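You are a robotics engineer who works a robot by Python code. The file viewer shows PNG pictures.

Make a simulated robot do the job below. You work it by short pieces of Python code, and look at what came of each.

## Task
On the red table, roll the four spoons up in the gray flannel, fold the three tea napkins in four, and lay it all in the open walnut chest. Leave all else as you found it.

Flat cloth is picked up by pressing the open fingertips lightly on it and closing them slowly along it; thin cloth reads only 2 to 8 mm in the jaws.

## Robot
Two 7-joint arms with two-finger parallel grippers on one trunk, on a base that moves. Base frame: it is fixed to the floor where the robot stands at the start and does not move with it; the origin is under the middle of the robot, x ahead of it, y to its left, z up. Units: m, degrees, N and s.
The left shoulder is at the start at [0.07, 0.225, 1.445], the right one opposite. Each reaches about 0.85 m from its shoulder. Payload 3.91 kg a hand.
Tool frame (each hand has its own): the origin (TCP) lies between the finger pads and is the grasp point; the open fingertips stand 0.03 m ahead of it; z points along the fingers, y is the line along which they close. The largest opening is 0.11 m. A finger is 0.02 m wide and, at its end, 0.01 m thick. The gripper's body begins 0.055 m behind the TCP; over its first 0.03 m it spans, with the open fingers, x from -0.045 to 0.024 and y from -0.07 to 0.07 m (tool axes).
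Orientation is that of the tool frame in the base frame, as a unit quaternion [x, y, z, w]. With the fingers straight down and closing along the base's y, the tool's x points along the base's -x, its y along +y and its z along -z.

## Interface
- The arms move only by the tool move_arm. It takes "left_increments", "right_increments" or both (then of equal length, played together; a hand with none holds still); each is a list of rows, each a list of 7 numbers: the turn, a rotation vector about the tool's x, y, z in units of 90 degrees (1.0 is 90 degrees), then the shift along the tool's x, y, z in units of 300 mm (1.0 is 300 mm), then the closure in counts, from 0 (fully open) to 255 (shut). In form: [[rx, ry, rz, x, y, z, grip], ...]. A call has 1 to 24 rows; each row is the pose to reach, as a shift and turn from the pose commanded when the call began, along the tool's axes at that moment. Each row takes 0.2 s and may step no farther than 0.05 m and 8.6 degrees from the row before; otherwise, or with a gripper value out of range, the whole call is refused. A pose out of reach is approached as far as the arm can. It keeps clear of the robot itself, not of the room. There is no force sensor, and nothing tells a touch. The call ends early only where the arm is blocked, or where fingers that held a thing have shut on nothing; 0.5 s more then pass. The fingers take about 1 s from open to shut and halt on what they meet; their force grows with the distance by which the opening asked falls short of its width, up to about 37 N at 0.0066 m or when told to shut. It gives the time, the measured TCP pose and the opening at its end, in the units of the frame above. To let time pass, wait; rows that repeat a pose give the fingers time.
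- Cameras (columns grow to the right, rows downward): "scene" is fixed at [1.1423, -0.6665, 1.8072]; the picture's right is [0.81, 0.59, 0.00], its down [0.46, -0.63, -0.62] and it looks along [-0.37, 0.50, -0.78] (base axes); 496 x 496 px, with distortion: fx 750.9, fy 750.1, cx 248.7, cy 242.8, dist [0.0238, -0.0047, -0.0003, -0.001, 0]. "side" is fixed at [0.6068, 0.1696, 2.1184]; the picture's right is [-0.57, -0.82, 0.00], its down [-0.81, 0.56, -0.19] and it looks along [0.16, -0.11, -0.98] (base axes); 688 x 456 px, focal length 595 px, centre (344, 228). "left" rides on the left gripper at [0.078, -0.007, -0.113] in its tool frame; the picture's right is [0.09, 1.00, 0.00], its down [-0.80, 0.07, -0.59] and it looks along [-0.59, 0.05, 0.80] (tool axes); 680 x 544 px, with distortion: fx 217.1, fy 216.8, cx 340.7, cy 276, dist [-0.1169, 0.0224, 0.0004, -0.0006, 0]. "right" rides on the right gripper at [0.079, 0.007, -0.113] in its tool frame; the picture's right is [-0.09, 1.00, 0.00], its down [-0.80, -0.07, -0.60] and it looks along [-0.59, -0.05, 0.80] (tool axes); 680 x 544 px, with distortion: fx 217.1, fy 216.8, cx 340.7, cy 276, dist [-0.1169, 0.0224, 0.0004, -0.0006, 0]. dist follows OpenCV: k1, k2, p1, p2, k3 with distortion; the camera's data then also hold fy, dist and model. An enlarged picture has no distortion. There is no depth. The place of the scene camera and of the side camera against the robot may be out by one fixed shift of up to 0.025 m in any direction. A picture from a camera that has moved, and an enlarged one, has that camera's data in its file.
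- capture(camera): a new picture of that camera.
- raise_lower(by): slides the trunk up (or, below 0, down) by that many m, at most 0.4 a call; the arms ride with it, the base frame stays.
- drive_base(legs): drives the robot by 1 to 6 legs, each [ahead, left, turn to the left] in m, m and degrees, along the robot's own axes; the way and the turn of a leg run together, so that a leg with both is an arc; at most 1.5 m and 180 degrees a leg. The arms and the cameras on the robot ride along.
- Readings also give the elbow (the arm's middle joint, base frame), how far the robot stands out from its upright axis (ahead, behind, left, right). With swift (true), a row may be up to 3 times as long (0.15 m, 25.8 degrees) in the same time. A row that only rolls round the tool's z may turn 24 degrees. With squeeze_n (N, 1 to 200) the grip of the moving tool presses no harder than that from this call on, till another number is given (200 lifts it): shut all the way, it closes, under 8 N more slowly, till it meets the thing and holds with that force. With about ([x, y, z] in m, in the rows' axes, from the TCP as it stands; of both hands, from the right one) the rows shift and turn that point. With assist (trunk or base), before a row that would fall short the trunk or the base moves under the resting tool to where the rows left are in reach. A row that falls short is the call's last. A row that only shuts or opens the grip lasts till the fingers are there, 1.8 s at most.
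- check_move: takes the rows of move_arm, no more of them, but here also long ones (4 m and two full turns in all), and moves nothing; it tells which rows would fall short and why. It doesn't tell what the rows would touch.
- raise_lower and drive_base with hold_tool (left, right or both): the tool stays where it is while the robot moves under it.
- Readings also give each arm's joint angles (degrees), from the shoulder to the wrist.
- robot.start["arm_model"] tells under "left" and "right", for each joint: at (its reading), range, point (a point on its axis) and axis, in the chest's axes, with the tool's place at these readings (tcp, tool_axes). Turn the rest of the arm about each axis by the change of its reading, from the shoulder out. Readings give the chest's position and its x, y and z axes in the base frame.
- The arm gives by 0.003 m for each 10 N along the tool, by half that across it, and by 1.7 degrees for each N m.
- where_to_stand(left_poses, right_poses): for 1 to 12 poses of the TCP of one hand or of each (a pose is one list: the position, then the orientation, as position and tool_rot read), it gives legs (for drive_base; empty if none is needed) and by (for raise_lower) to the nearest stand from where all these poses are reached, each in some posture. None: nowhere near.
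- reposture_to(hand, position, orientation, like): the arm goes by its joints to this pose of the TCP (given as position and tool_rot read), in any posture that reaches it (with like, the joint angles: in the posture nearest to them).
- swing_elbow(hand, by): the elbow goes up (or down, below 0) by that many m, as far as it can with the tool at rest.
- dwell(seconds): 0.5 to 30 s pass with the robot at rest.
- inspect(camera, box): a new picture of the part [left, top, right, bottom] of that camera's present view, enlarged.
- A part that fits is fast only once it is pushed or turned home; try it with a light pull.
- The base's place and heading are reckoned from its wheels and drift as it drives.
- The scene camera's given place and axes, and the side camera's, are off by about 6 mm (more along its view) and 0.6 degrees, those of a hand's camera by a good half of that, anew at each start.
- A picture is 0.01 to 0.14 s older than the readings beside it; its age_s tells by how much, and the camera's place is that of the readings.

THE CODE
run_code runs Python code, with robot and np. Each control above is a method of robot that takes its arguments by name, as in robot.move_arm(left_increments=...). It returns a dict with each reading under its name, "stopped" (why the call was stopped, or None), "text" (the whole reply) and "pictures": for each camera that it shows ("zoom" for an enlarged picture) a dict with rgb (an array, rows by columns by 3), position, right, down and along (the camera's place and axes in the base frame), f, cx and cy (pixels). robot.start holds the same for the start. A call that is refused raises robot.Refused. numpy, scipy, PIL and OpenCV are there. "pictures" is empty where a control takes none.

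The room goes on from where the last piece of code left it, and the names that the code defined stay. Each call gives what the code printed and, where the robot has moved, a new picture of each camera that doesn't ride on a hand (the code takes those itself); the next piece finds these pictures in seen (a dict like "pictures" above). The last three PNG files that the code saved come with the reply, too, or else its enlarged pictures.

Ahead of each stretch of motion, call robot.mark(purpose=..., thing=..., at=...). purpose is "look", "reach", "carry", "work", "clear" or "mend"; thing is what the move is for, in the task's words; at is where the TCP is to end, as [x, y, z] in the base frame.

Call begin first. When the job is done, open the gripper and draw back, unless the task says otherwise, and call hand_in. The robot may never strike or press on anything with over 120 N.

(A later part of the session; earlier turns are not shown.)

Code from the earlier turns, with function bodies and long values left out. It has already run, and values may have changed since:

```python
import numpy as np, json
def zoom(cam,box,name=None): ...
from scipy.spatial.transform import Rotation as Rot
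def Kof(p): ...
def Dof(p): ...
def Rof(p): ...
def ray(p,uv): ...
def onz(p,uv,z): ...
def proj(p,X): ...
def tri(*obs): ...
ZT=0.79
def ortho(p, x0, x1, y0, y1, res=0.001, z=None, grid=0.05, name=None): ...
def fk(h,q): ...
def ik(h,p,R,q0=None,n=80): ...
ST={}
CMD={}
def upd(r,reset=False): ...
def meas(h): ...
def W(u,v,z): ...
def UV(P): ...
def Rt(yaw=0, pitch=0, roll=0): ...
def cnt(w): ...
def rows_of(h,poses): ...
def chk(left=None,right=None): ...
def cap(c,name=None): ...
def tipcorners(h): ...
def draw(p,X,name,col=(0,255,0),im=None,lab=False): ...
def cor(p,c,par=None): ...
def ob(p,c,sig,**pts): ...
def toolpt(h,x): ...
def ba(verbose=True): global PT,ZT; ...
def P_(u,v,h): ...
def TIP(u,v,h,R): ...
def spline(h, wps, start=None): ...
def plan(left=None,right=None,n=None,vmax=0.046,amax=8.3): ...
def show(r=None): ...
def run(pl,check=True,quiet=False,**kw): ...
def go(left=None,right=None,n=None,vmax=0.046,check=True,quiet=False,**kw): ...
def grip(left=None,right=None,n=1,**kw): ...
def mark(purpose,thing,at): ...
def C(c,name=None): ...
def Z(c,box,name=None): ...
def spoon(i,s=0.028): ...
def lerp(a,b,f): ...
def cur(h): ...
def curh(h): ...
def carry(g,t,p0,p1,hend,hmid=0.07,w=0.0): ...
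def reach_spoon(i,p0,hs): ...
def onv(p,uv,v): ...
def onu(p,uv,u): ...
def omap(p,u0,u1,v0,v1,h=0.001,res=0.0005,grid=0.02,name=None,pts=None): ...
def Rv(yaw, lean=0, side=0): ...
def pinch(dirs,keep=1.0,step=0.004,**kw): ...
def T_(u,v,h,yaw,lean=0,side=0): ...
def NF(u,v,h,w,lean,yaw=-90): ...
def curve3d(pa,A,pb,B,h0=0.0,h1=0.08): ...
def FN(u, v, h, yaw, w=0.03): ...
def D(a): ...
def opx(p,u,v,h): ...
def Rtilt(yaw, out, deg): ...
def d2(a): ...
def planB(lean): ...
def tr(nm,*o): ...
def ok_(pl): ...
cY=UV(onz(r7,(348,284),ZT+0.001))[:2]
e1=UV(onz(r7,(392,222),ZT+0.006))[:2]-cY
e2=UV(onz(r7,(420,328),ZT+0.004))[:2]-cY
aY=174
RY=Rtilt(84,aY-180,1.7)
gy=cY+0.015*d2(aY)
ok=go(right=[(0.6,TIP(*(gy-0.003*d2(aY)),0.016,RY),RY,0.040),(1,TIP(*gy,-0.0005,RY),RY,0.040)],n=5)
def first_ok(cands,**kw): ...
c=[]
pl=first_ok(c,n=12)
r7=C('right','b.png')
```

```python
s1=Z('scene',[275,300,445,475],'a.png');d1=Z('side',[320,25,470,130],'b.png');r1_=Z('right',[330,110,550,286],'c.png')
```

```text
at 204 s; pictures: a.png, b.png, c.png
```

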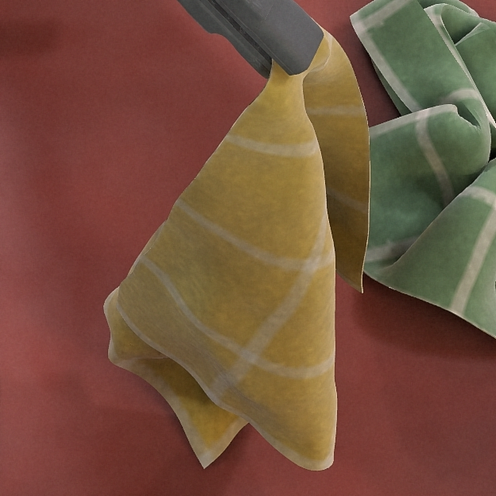

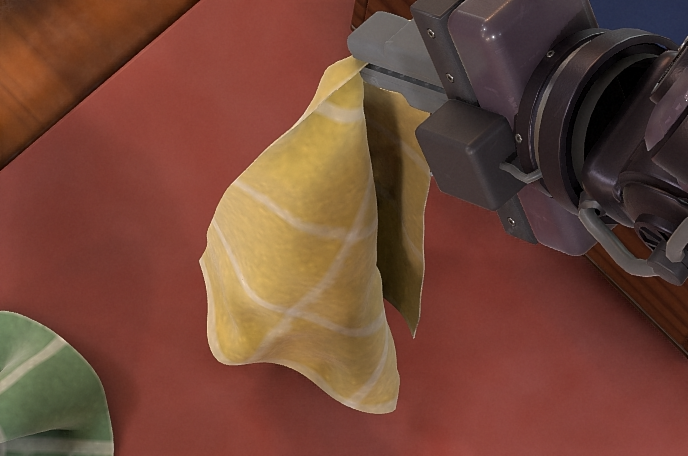

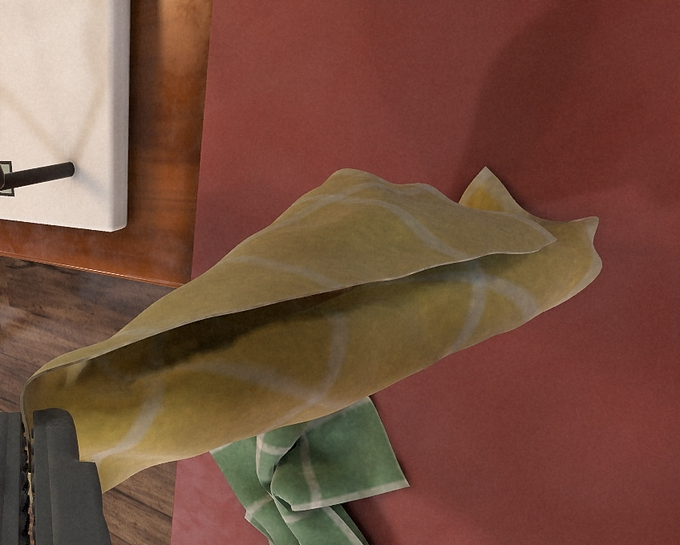

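```python
tr('Y2',(s1,(140,254)),(d1,(415,337)),(r1_,(557,240)))
tr('Y4',(s1,(363,292)),(d1,(200,262)))
tr('bottom',(s1,(204,467)),(r1_,(486,166)))
print(curve3d(s1,[(330,35),(352,75),(368,130),(370,200),(363,292)],d1,[(345,58),(328,66),(305,115),(265,155),(232,182),(212,220),(200,262)],0.05,0.36))
tr('near pleat bottom',(s1,(107,302)),(d1,(393,410)),(r1_,(600,265)))
tr('right pleat bottom',(s1,(325,468)),(r1_,(345,168)))
```

```text
Y2 [ 0.3346 -0.6044  0.1222] [0.0117, 0.0038, 0.0124]
Y4 [ 0.4374 -0.555   0.1083] [0.0002, 0.0002]
bottom [ 0.3974 -0.6253  0.0047] [0.0007, 0.0007]
[[ 0.3943 -0.5711  0.32    0.0827]
 [ 0.4044 -0.5525  0.2715  0.3194]
 [ 0.4157 -0.537   0.2125  0.1303]
 [ 0.427  -0.5502  0.1805  0.2137]
 [ 0.4395 -0.5849  0.164   0.0943]]
near pleat bottom [ 0.3257 -0.5917  0.0543] [0.0019, 0.0008, 0.0025]
right pleat bottom [ 0.4495 -0.627   0.0611] [0.005, 0.005]
at 204 s; pictures: none, as the robot has not moved
```

```python
print(curve3d(s1,[(355,286),(345,276),(338,268)],d1,[(200,262),(205,290),(208,340),(222,363),(260,362)],0.02,0.2))
tr('Y2',(d1,(415,337)),(r1_,(557,240)))
def Rz(a): return Rot.from_euler('z',a,degrees=True).as_matrix()
def tipof(h,src=None):
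    p,R=CMD[h] if src is None else src;r=UV(p+0.03*R[:,2]);r[2]-=ZT;return r
R0r=CMD['right'][1]
for phi,u,v in[(100,0.33,-0.62),(80,0.33,-0.62),(100,0.30,-0.58),(60,0.33,-0.62)]:
    R=Rz(phi)@R0r
    print(phi,ok_(plan(right=[(1,TIP(u,v,0.345,R),R,0)],n=12)))
```

```text
[[ 0.4331 -0.5525  0.106   0.2467]
 [ 0.427  -0.5487  0.104   0.3273]
 [ 0.4225 -0.5455  0.1025  0.2773]]
Y2 [ 0.3371 -0.6115  0.0962] [0.0003, 0.0003]
100 OK
80 OK
100 OK
60 OK
at 204 s; pictures: scene, side
```

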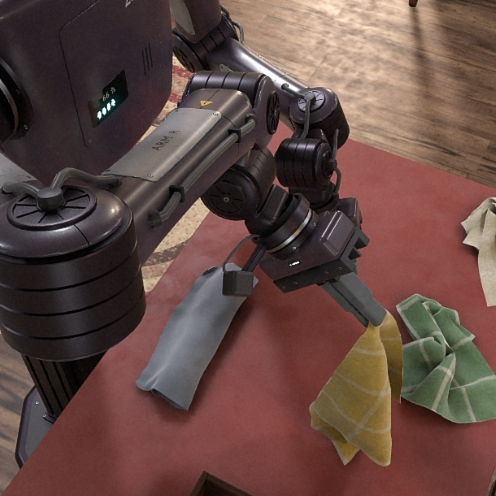

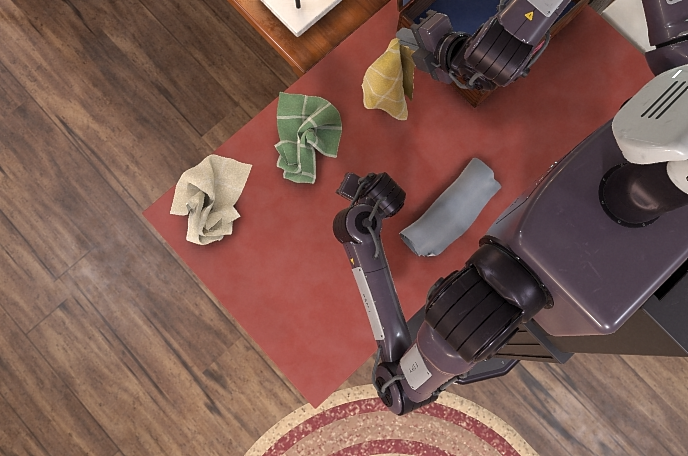

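```python
R=Rz(110)@R0r;RLg=Rz(-12)@Rv(-90,0,-45)
pl=first_ok([dict(right=[(1,TIP(0.32,-0.60,0.348,R),R,0)],left=[(1,TIP(0.28,-0.47,0.15,RLg),RLg,0.04)])],n=18)
mark('reach','yellow tea napkin',TIP(0.265,-0.57,0.12,RLg))
if pl: run(pl)
robot.dwell(seconds=0.5) if False else None
s1=Z('scene',[230,270,420,460],'a.png');d1=Z('side',[340,40,490,150],'b.png');l1_=Z('left',[220,100,480,308],'c.png')
```

```text
0 18 left hand would fall short: row 13, 14, 15, 16, 17, 18 (row 13: the arm would meet the robot's body; short by 0.007 m and 4.0 degrees; another posture
at 204 s; pictures: scene, side, a.png, b.png, c.png
```

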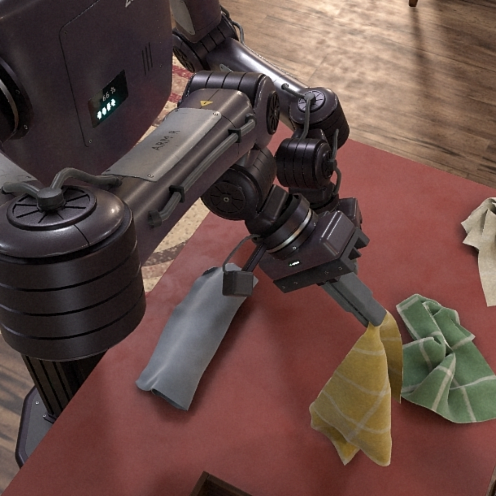

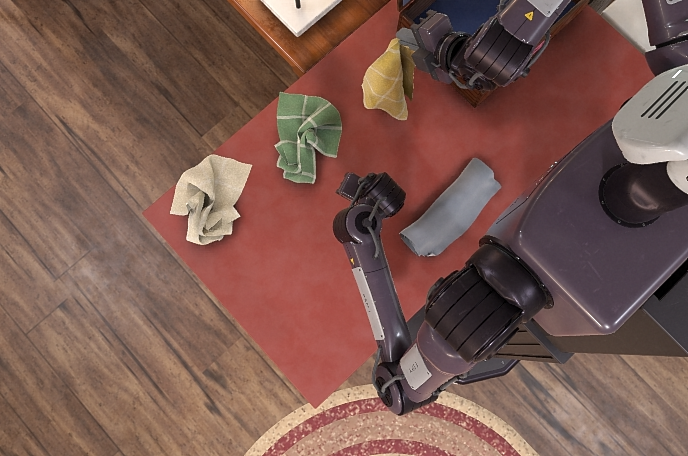

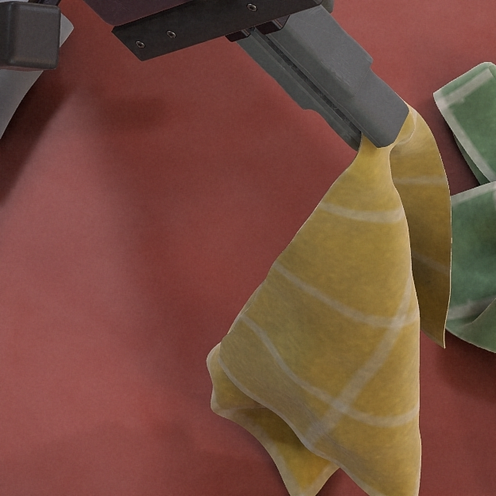

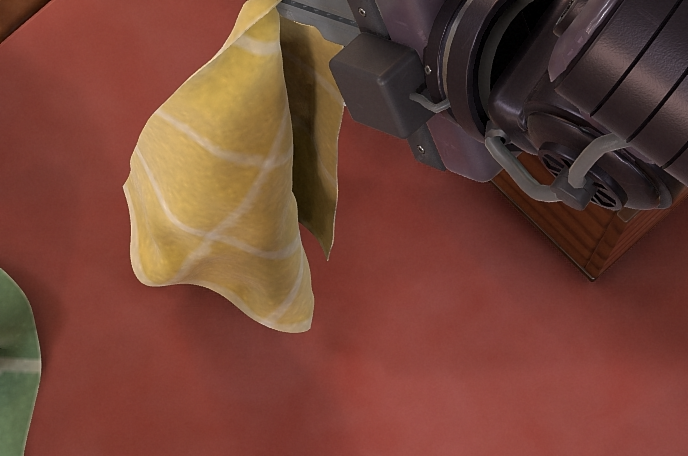

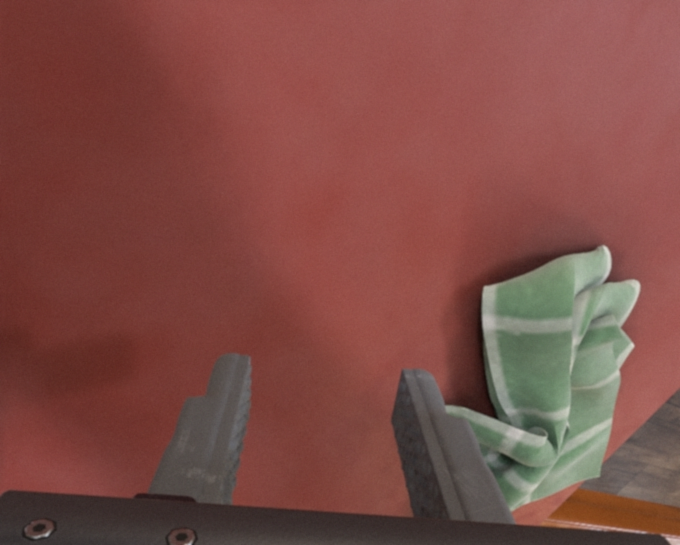

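```python
def Raz(az,tilt): return Rz(az+90)@Rv(-90,0,-tilt)   # fingers point along azimuth az, tilted from straight down; jaws close horizontally; camera underneath
for u in(0.32,0.36):
  for az,tilt in[(-100,60),(-85,45),(-85,60),(-70,45),(-70,60),(-55,50)]:
    Rg=Raz(az,tilt);c=np.array([u-0.058,-0.571]);pre=c-0.09*d2(az)
    print(u,az,tilt,ok_(plan(right=[(0.7,TIP(u,-0.60,0.348,R),R,0),(1,TIP(u,-0.60,0.348,R),R,0)],left=[(0.7,TIP(*pre,0.15,Rg),Rg,0.04),(1,TIP(*c,0.12,Rg),Rg,0.04)],n=20))[:70])
```

```text
0.32 -100 60 left hand would fall short: row 4, 5, 6, 7, 8, 9, 10, 11, 12, 13, 14, 
0.32 -85 45 left hand would fall short: row 5, 6, 7, 8, 9, 10, 11, 12, 13, 14, 15,
0.32 -85 60 OK
0.32 -70 45 OK
0.32 -70 60 OK
0.32 -55 50 OK
0.36 -100 60 left hand would fall short: row 4, 5, 6, 7, 8, 9, 10, 11, 12, 13, 14, 
0.36 -85 45 left hand would fall short: row 5, 6, 7, 8, 9, 10, 11, 12, 13, 14, 15,
0.36 -85 60 OK
0.36 -70 45 left hand would fall short: row 6, 7, 8, 9, 10, 11, 12, 13, 14, 15, 16
0.36 -70 60 OK
0.36 -55 50 OK
at 204 s; pictures: scene, side
```

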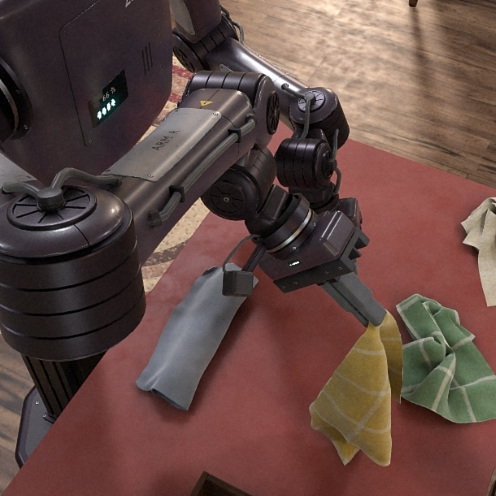

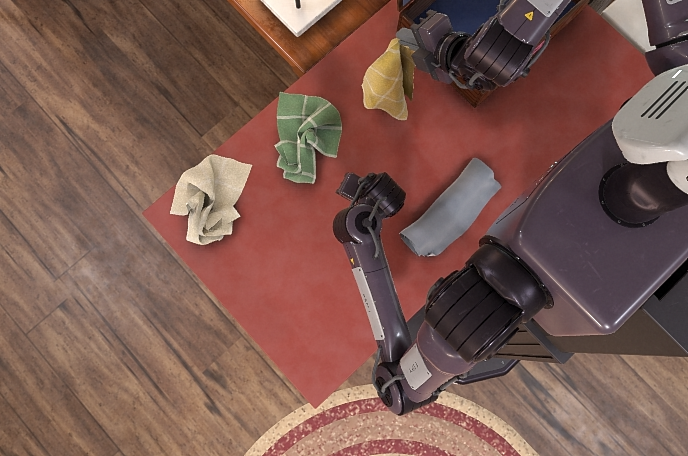

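```python
R=Rz(120)@R0r;RLg=Raz(-76,58)
pl=first_ok([dict(right=[(1,TIP(0.335,-0.60,0.348,R),R,0)],left=[(1,TIP(0.252,-0.485,0.145,RLg),RLg,0.04)])],n=20)
mark('reach','yellow tea napkin',TIP(0.272,-0.58,0.12,RLg))
if pl: run(pl)
s1=Z('scene',[230,270,420,460],'a.png');d1=Z('side',[340,40,490,150],'b.png');l1_=Z('left',[220,100,480,308],'c.png')
```

```text
0 20 OK
rows 20 t 208.2
  left uv [ 0.2464 -0.4601] tip h 0.1441 err [ 0.5  0.3 -0.8] w 0.041 q [-16.1, 23.8, -3.5, 114.9, -69.8, -14.2, 14.6]
  right uv [ 0.3462 -0.6196] tip h 0.3479 err [-0.3  0.2 -0.1] w 0.0018 q [117.5, 44.3, -127.4, 99.3, -36.2, 60.1, -46.0]
at 209 s; pictures: scene, side, a.png, b.png, c.png
```

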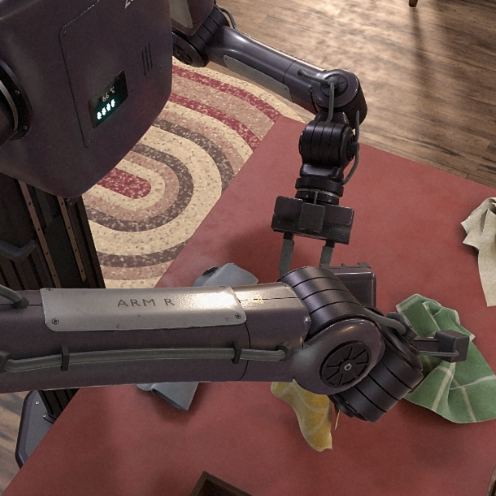

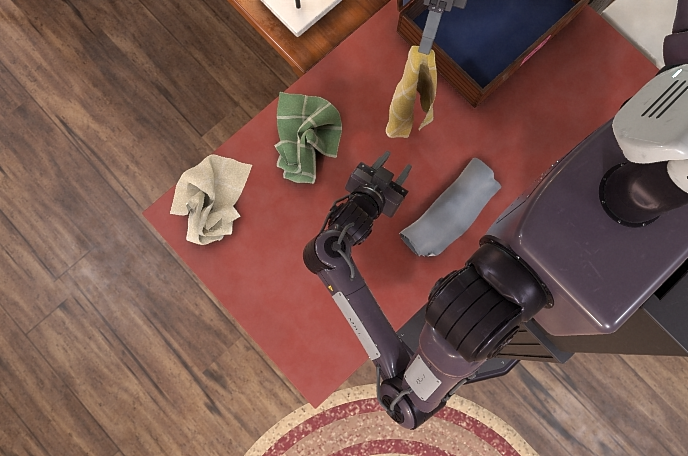

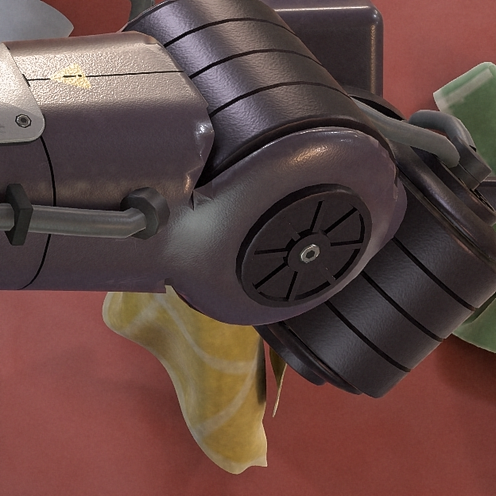

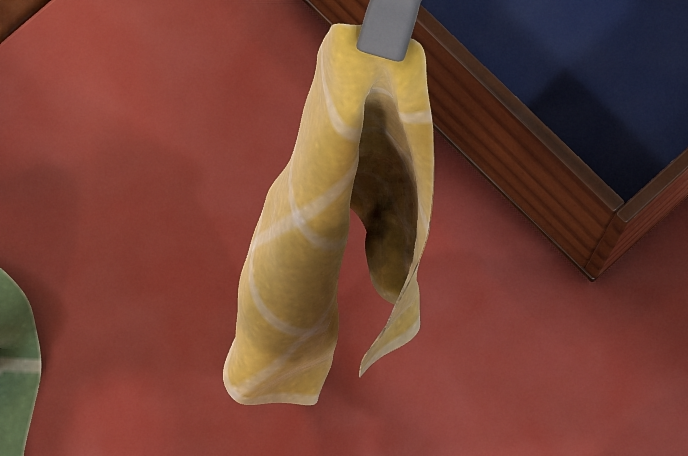

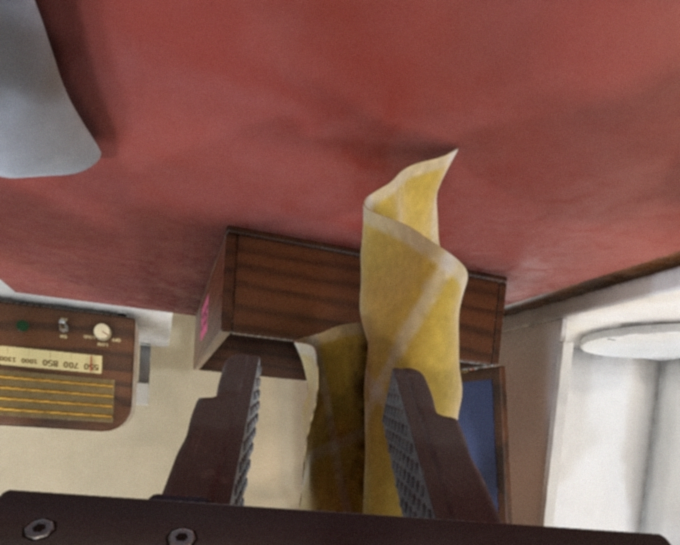

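```python
d1=Z('side',[375,60,480,140],'b.png');l1_=Z('left',[280,170,410,274],'c.png');r1_=C('right','a.png')
```

```text
at 209 s; pictures: b.png, c.png, a.png
```

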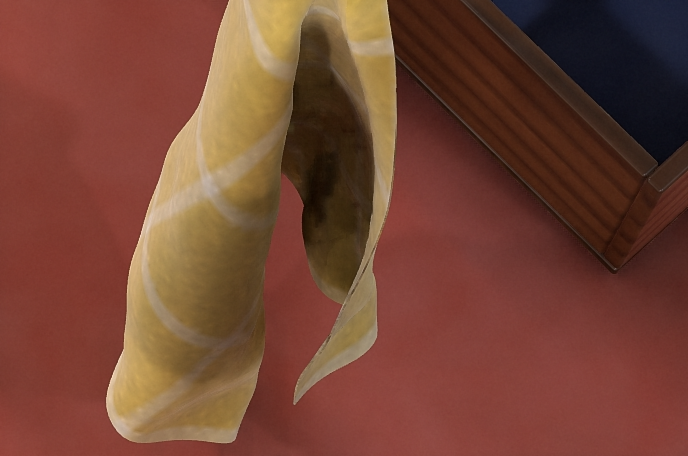

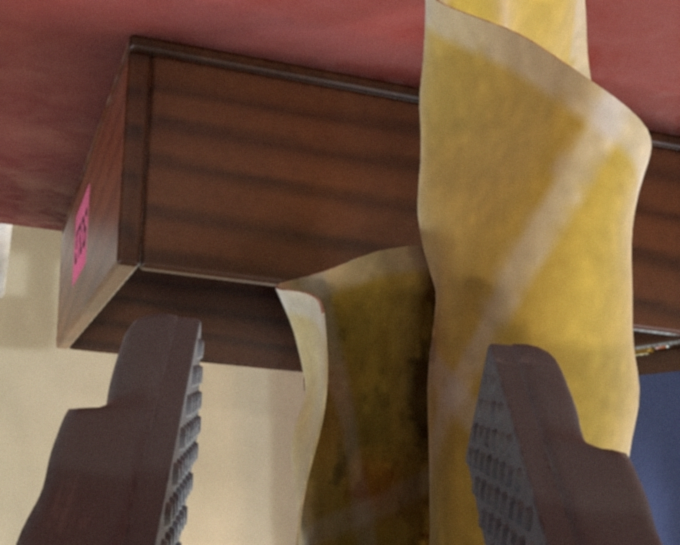

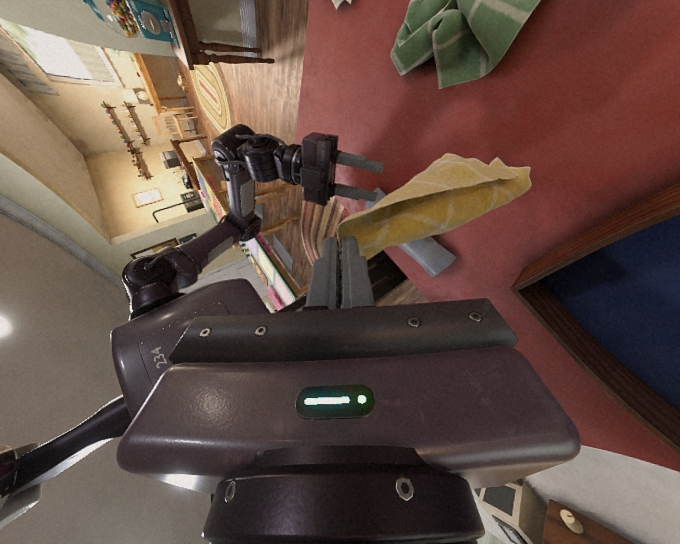

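```python
c4=tr('Y4',(d1,(294,405)),(l1_,(276,288)))
print('up edge',curve3d(l1_,[(295,325),(303,375),(300,425),(296,470)],d1,[(294,405),(300,375),(330,335),(355,290),(378,245),(392,170),(397,100)],0.08,0.3))
print('low edge',curve3d(l1_,[(315,296),(326,320)],d1,[(294,405),(325,375),(360,355),(377,335),(377,285)],0.05,0.2))
print('pleat',tr('p',(d1,(235,441)),(l1_,(427,0))))
```

```text
Y4 [ 0.2697 -0.5717  0.1159] [0.006, 0.006]
up edge [[   0.2684   -0.5705    0.1235   17.1031]
 [   0.27     -0.5664    0.135     8.7577]
 [   0.2689   -0.562     0.1465    6.1499]
 [   0.4715   -1.2914    0.1565 1500.0592]]
low edge [[ 0.2759 -0.5822  0.1145  0.6905]
 [ 0.2747 -0.5673  0.122   2.919 ]]
p [ 0.2927 -0.5667  0.0481] [0.0001, 0.0001]
pleat [ 0.2927 -0.5667  0.0481]
at 209 s; pictures: none, as the robot has not moved
```

```python
print(proj(l1_,[PT['CB'],PT['CR']]),proj(d1,[PT['CB'],PT['CR']]))
print(l1_.get('age_s'),d1.get('age_s'))
d1=Z('side',[375,60,480,140],'b.png');l1_=Z('left',[280,170,410,274],'c.png');print(l1_.get('age_s'),d1.get('age_s'))
```

```text
[[135.8758  35.8574]
 [119.7439 261.6039]] [[616.2428 271.0447]
 [661.5992 193.925 ]]
0.099 0.104
0.099 0.104
at 209 s; pictures: b.png, c.png
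```

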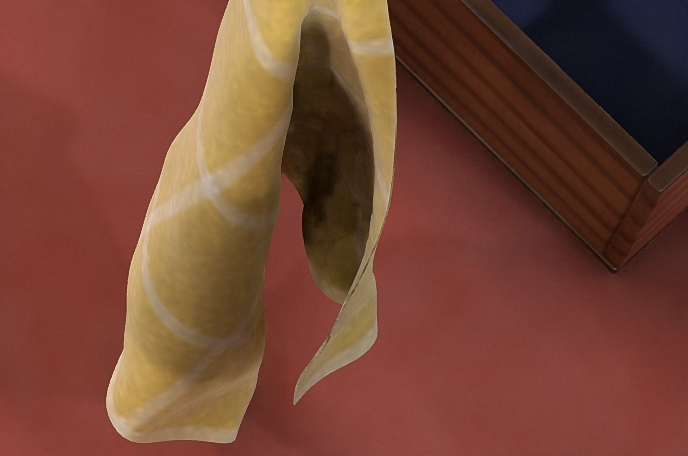

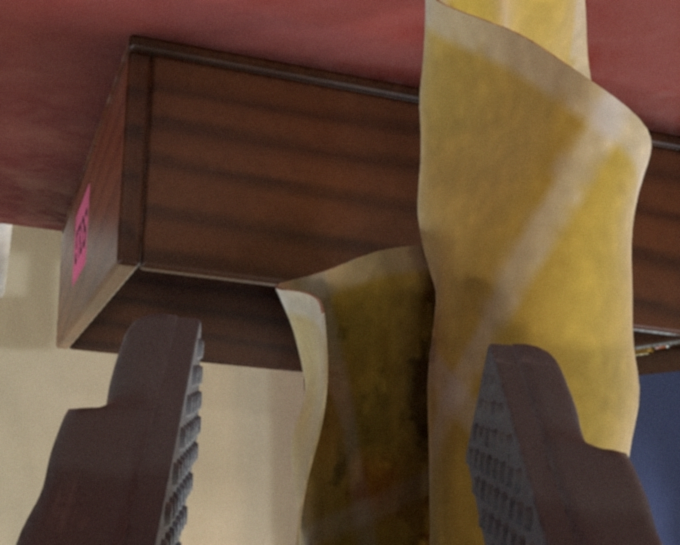

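```python
c4=tr('Y4',(d1,(294,405)),(l1_,(322,299)))
print('up edge',curve3d(l1_,[(326,325),(327,375),(318,440),(303,520)],d1,[(294,405),(300,375),(330,335),(355,290),(378,245),(392,170),(397,100)],0.08,0.3))
print('low edge',curve3d(l1_,[(300,292),(277,288)],d1,[(294,405),(325,375),(360,355),(377,335),(377,285)],0.05,0.2))
```

```text
Y4 [ 0.2748 -0.5704  0.117 ] [0.0005, 0.0005]
up edge [[ 0.2751 -0.5682  0.123   1.5756]
 [ 0.2903 -0.6147  0.13    0.1609]
 [ 0.2783 -0.5784  0.149   0.3191]
 [ 0.2761 -0.5789  0.1685  0.4334]]
low edge [[ 0.2835 -0.6243  0.107   0.6678]
 [ 0.2749 -0.6165  0.108   2.2103]]
at 209 s; pictures: none, as the robot has not moved
```

```python
RLg=Raz(-83,60);tg=np.array([0.2735,-0.590]);pre=tg-0.04*d2(-83)
pl=first_ok([dict(left=[(0.55,TIP(*pre,0.124,RLg),RLg,0.026),(1,TIP(*tg,0.116,RLg),RLg,0.024)])],n=6)
mark('reach','yellow tea napkin',pl['left'][-1][0])
run(pl)
l1_=Z('left',[280,170,410,274],'c.png')
grip(left=0.0)
l2_=Z('left',[250,150,440,302],'a.png');d1=Z('side',[365,50,490,160],'b.png')
```

```text
0 6 OK
rows 6 t 210.6
  left uv [ 0.2708 -0.5646] tip h 0.1155 err [ 0.5 -0.3 -0.3] w 0.024 q [-2.9, 13.7, -18.7, 98.8, -65.9, -19.9, 7.1]
  right uv [ 0.3461 -0.6206] tip h 0.3473 err [-0.3 -0.8 -0.7] w 0.0018 q [117.5, 44.4, -127.5, 99.4, -36.2, 59.9, -46.0]
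rows 1 t 211.9
  left uv [ 0.2706 -0.5641] tip h 0.1152 err [ 0.2  0.2 -0.8] w 0.0018 q [-3.1, 13.8, -18.5, 98.6, -65.8, -19.4, 6.6]
  right uv [ 0.3461 -0.6207] tip h 0.3473 err [-0.2 -0.9 -0.7] w 0.0018 q [117.5, 44.4, -127.5, 99.4, -36.2, 59.9, -46.0]
at 212 s; pictures: scene, side, c.png, a.png, b.png
```

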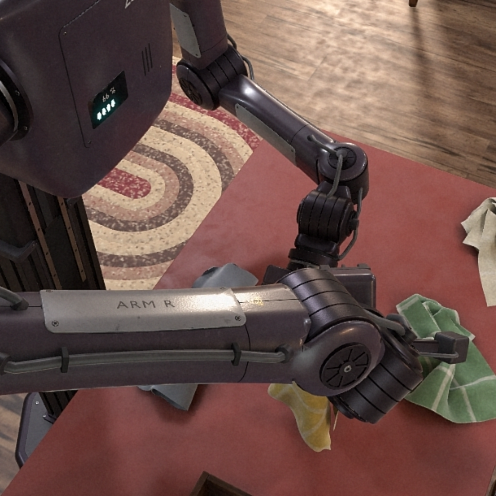

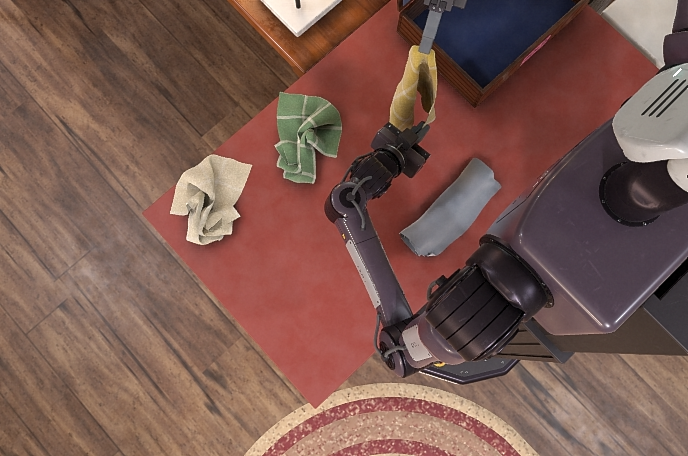

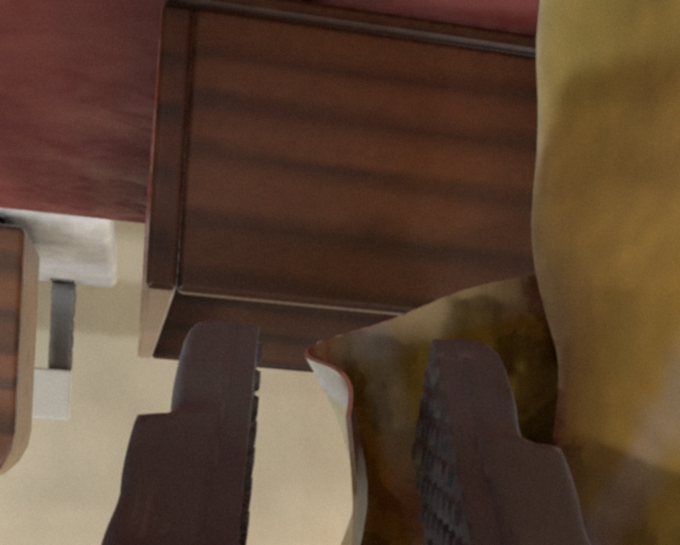

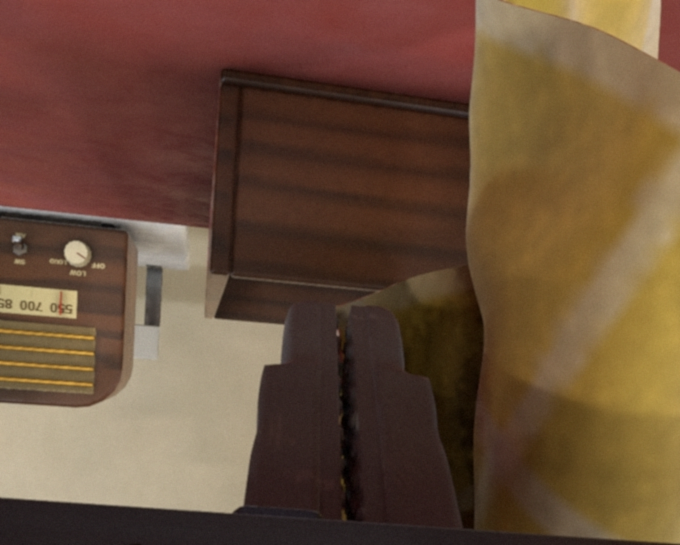

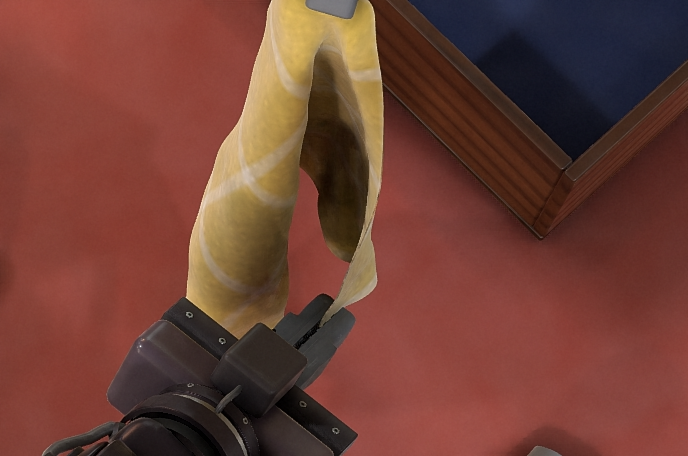

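```python
import inspect as _i
show()
ps=C('scene','s.png'); pd=C('side','d.png')
```

```text
  left uv [ 0.2706 -0.5641] tip h 0.1152 err [ 0.2  0.2 -0.8] w 0.0018 q [-3.1, 13.8, -18.5, 98.6, -65.8, -19.4, 6.6]
  right uv [ 0.3461 -0.6207] tip h 0.3473 err [-0.2 -0.9 -0.7] w 0.0018 q [117.5, 44.4, -127.5, 99.4, -36.2, 59.9, -46.0]
at 212 s; pictures: s.png, d.png
```

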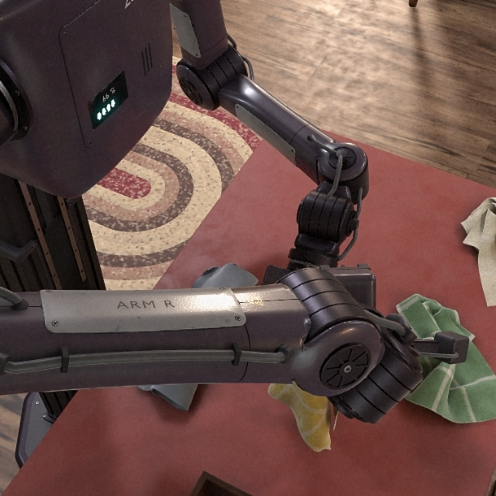

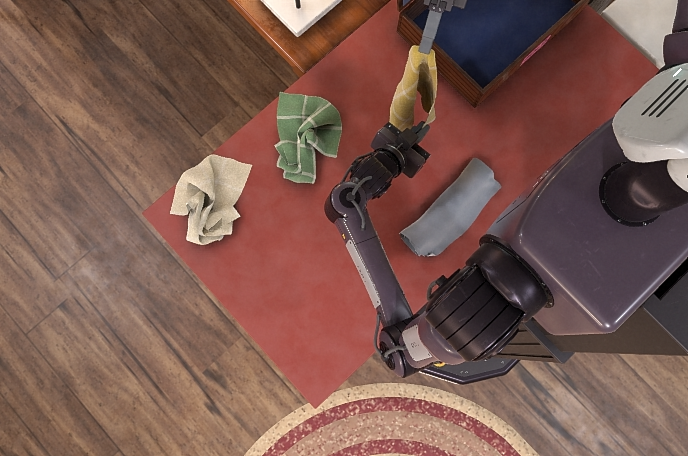

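```python
pl_=C('left','l.png'); pr_=C('right','r.png')
z=Z('side',[340,0,520,180],'z.png')
print(ST.keys())
```

```text
dict_keys(['stopped', 'time_s', 'left_position', 'left_tool_rot', 'left_gripper_width', 'left_joint angles', 'left_elbow', 'right_position', 'right_tool_rot', 'right_gripper_width', 'right_joint angles', 'right_elbow', 'trunk travel left (down, up)', 'robot x, y, heading', 'stands out', 'chest position', 'chest axes', 'arm_model', 'right hand out of reach, approached as far as the arm can', "left joints allow a turn about the tool's z of", "right joints allow a turn about the tool's z of"])
at 212 s; pictures: l.png, r.png, z.png
```

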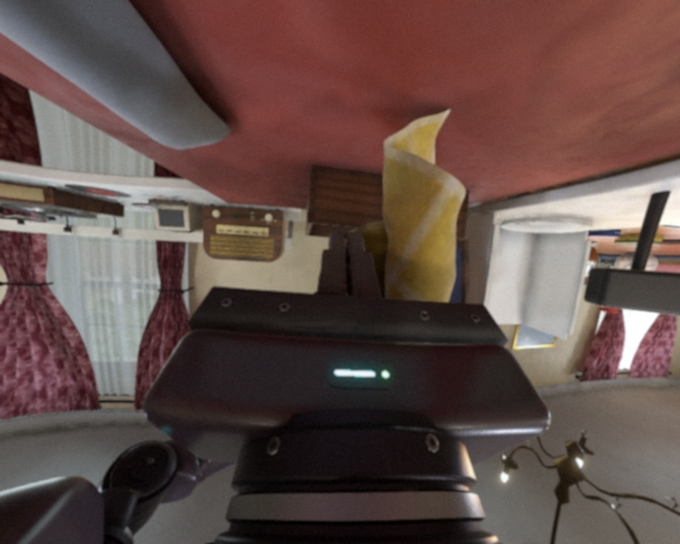

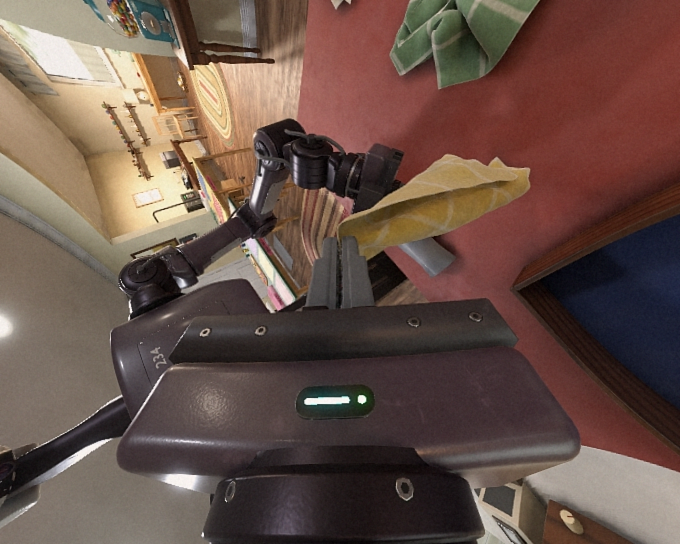

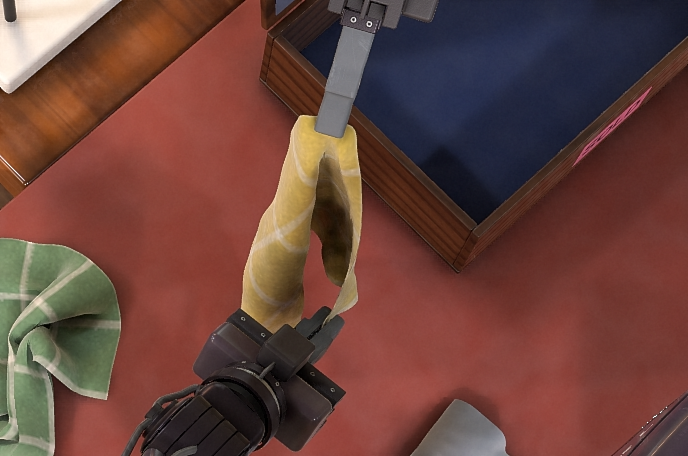

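```python
import datetime;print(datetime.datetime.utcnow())
RR0=CMD['right'][1].copy();RL0=CMD['left'][1].copy()
def slerp(Ra,Rb,t): return Rot.from_rotvec(Rot.from_matrix(Rb@Ra.T).as_rotvec()*t).as_matrix()@Ra
def spread(lean,sideR,sideL,u=0.21,h=0.275):
    RRe=Rv(90,lean,sideR);RLe=Rv(-90,lean,sideL)
    Rm1=Rz(80)@Rv(90,50,0);Rm2=Rz(40)@Rv(90,48,8)
    r=[(0.33,TIP(0.31,-0.615,0.35,Rm1),Rm1,0),(0.66,TIP(0.26,-0.622,0.325,Rm2),Rm2,0),(1,TIP(u,-0.625,h,RRe),RRe,0)]
    L1=slerp(RL0,RLe,0.3);L2=slerp(RL0,RLe,0.68)
    l=[(0.33,TIP(0.265,-0.515,0.165,L1),L1,0),(0.66,TIP(0.24,-0.445,0.225,L2),L2,0),(1,TIP(u,-0.418,h,RLe),RLe,0)]
    return dict(left=l,right=r)
pl=first_ok([spread(35,25,-10),spread(42,25,-15),spread(50,25,-20)])
for a,b in zip(pl['left'],pl['right']):
    A=tipof('left',a[:2]);B=tipof('right',b[:2]);print(A.round(3),B.round(3),np.linalg.norm(A-B).round(3))
```

```text
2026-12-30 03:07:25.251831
0 17 left hand would fall short: row 12, 13, 14, 15, 16, 17 (row 12: joint 4, 5 at its end (1 is at the shoulder); short by 0.009 m and 2.0 degrees; the la
1 17 left hand would fall short: row 12, 13, 14, 15, 16, 17 (row 12: joint 4, 5 at its end (1 is at the shoulder); short by 0.011 m and 3.0 degrees; the la
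2 17 left hand would fall short: row 12, 13, 14, 15, 16, 17 (row 12: joint 4 at its end (1 is at the shoulder); short by 0.011 m and 3.0 degrees; the last 
Traceback (most recent call last):
  File "code110", line 12, in <module>
    for a,b in zip(pl['left'],pl['right']):
                   ~~^^^^^^^^
TypeError: 'NoneType' object is not subscriptable
at 212 s; pictures: scene, side
```

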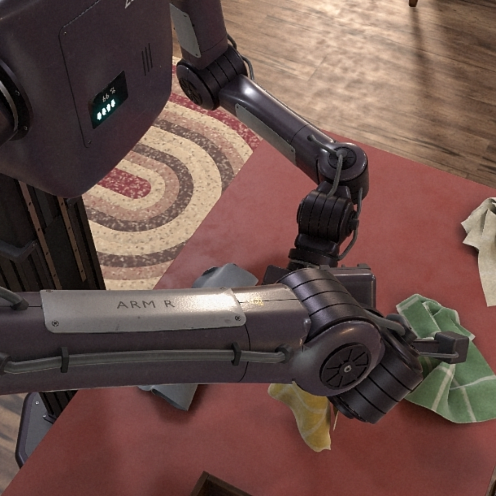

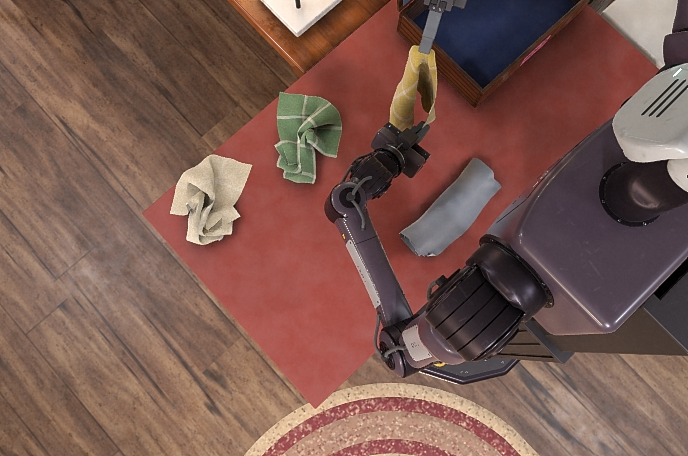

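```python
def spread(lean,sideR,sideL,u=0.32,h=0.275,leanL=None):
    RRe=Rv(90,lean,sideR);RLe=Rv(-90,lean if leanL is None else leanL,sideL)
    Rm1=Rz(80)@Rv(90,50,0);Rm2=Rz(40)@Rv(90,48,8)
    r=[(0.33,TIP(0.335,-0.615,0.35,Rm1),Rm1,0),(0.66,TIP(0.328,-0.622,0.325,Rm2),Rm2,0),(1,TIP(u,-0.625,h,RRe),RRe,0)]
    L1=slerp(RL0,RLe,0.3);L2=slerp(RL0,RLe,0.68)
    l=[(0.33,TIP(0.285,-0.515,0.165,L1),L1,0),(0.66,TIP(0.305,-0.445,0.225,L2),L2,0),(1,TIP(u,-0.418,h,RLe),RLe,0)]
    return dict(left=l,right=r)
for c in [(25,25,-10),(35,25,-10),(42,25,-15),(50,25,-20),(35,25,-30),(25,25,-35)]:
    p_=plan(**spread(*c));print(c,len(p_['left']),chk(**p_)[:420])
print(robot.start['arm_model']['left'])
```

```text
(25, 25, -10) 18 every row is in reach
(35, 25, -10) 17 every row is in reach
(42, 25, -15) 17 every row is in reach
(50, 25, -20) 17 right hand would fall short: row 15 (row 15: joint 4 at its end (1 is at the shoulder); short by 0.011 m and 5.0 degrees; another posture of the arm reaches the last pose; with assist the robot looks for a place from which the rows are in reach)
(35, 25, -30) 17 every row is in reach
(25, 25, -35) 18 every row is in reach
{'at': [17.81, 2.32, 7.83, 75.26, -0.15, -92.99, -8.02], 'range': [[-66.0, 170.0], [-23.0, 147.0], [-147.0, 147.0], [2.0, 144.0], [-84.0, 84.0], [-115.0, 115.0], [-172.0, 172.0]], 'point': [[0.063, 0.163, -0.0018], [0.063, 0.233, -0.0022], [0.091, 0.2361, -0.0877], [0.1749, 0.2463, -0.281], [0.4577, 0.2868, -0.2838], [0.5318, 0.2973, -0.2793], [0.5324, 0.2968, -0.3343]], 'axis': [[0.0, -1.0, 0.0055], [0.9506, 0.0017, 0.3105], [-0.3103, -0.0351, 0.95], [0.1419, -0.9898, 0.0097], [-0.0609, 0.0011, 0.9981], [0.1393, -0.9902, 0.0096], [-0.0093, 0.0083, 0.9999]], 'slides': [False, False, False, False, False, False, False], 'tcp':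 [0.5336, 0.2957, -0.4693], 'tool_axes': [[-1.0, 0.0002, -0.0093], [0.0002, 1.0, -0.0083], [0.0093, -0.0083, -0.9999]]}
at 212 s; pictures: scene, side
```

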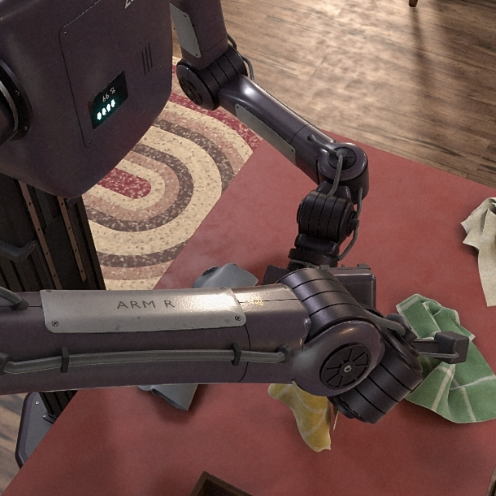

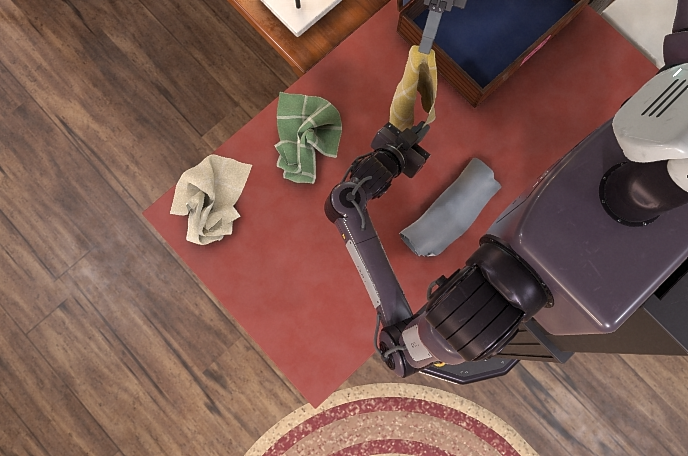

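```python
def seq_ok(pl,extra):
    n=len(next(iter(pl.values())));k=24-len(next(iter(extra.values())))
    idx=[int(round(i)) for i in np.linspace(0,n-1,min(n,k))]
    return chk(**{h:[pl[h][i] for i in idx]+extra[h] for h in pl})[:500]
def both(u,h,lean,sR,sL,vR=-0.625,vL=-0.418,w=0):
    return (*T_(u,vL,h,-90,lean,sL),w),(*T_(u,vR,h,90,lean,sR),w)
ex=[both(0.28,0.22,28,25,-10),both(0.24,0.16,22,25,-10),both(0.215,0.11,15,25,-10),both(0.25,0.09,8,22,-10),both(0.30,0.05,0,20,-10),both(0.33,0.01,-10,15,-10)]
pl=plan(**spread(30,25,-10))
print(seq_ok(pl,dict(left=[e[0] for e in ex],right=[e[1] for e in ex])))
ds=[np.linalg.norm(tipof('left',a[:2])-tipof('right',b[:2])) for a,b in zip(pl['left'],pl['right'])];print(np.round(ds,3))
```

```text
every row is in reach
[0.236 0.23  0.225 0.221 0.218 0.215 0.212 0.209 0.207 0.206 0.205 0.203
 0.202 0.202 0.204 0.206 0.207]
at 212 s; pictures: scene, side
```

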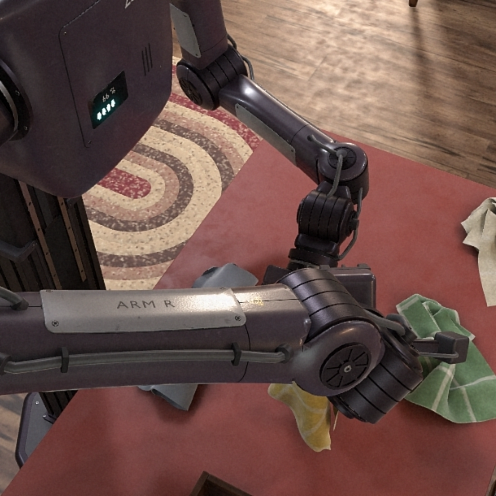

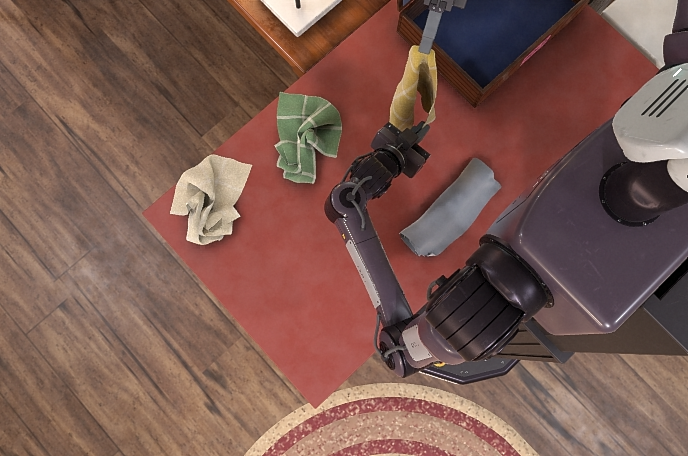

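```python
mark('work','yellow tea napkin',pl['right'][-1][0])
run(pl)
pL=C('left','l.png');pR=C('right','r.png');z=Z('scene',[200,200,496,496],'z.png')
```

```text
rows 17 t 216.5
  left uv [ 0.3047 -0.4129] tip h 0.2745 err [-0.5 -0.2 -0.5] w 0.0018 q [74.8, 50.2, -76.2, 137.0, -83.8, -33.9, 78.4]
  right uv [ 0.3067 -0.6374] tip h 0.2736 err [ 0.2  0.3 -1.4] w 0.0018 q [109.0, 66.1, -120.4, 139.1, -39.9, -20.5, 55.1]
at 217 s; pictures: scene, side, l.png, r.png, z.png
```

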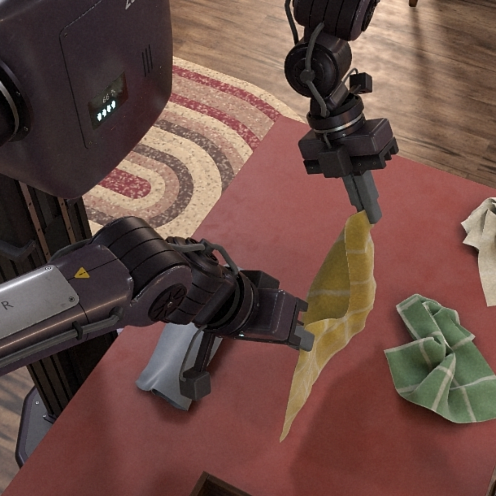

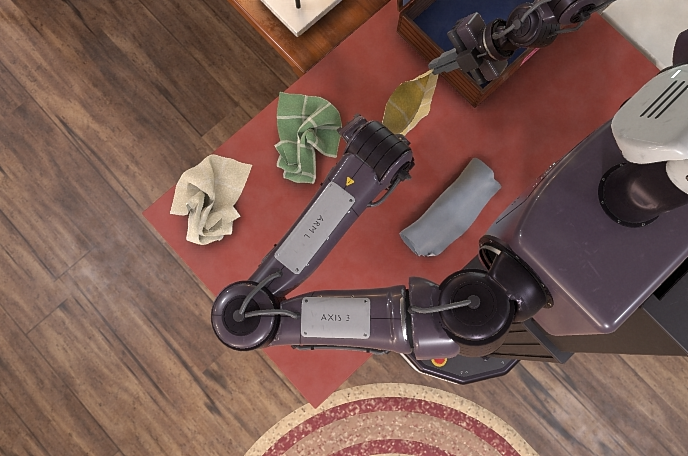

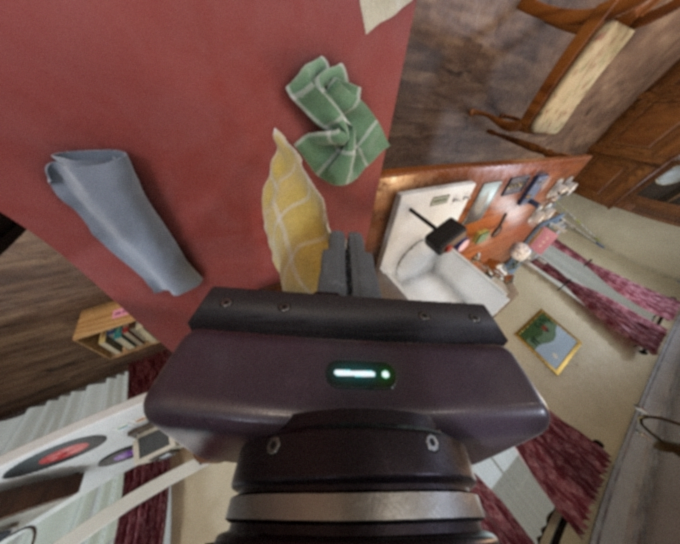

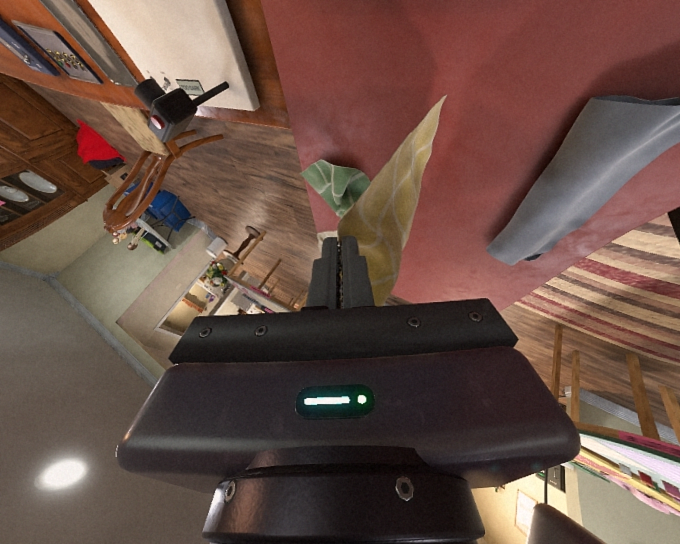

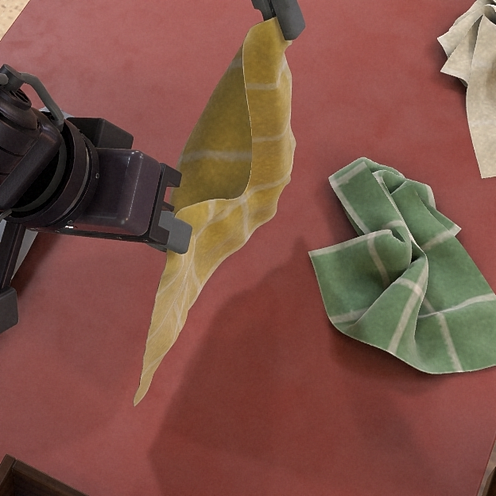

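```python
ps=C('scene');pd=C('side')
tr('BR',(z,(135,405)),(pR,(444,96)))
for h in(0.03,0.04,0.05,0.06): print(h,UV(onz(pL,(276,128),ZT+h)))
zd=Z('side',[360,50,460,150],'zd.png')
zl=Z('left',[230,110,400,300],'zl.png');zr=Z('right',[300,80,470,310],'zr.png')
```

```text
BR [ 0.307  -0.6452  0.0284] [0.0001, 0.0001]
0.03 [ 0.3428 -0.3909  0.8299]
0.04 [ 0.3401 -0.3887  0.8399]
0.05 [ 0.3373 -0.3866  0.8499]
0.06 [ 0.3346 -0.3844  0.8599]
at 217 s; pictures: zd.png, zl.png, zr.png
```

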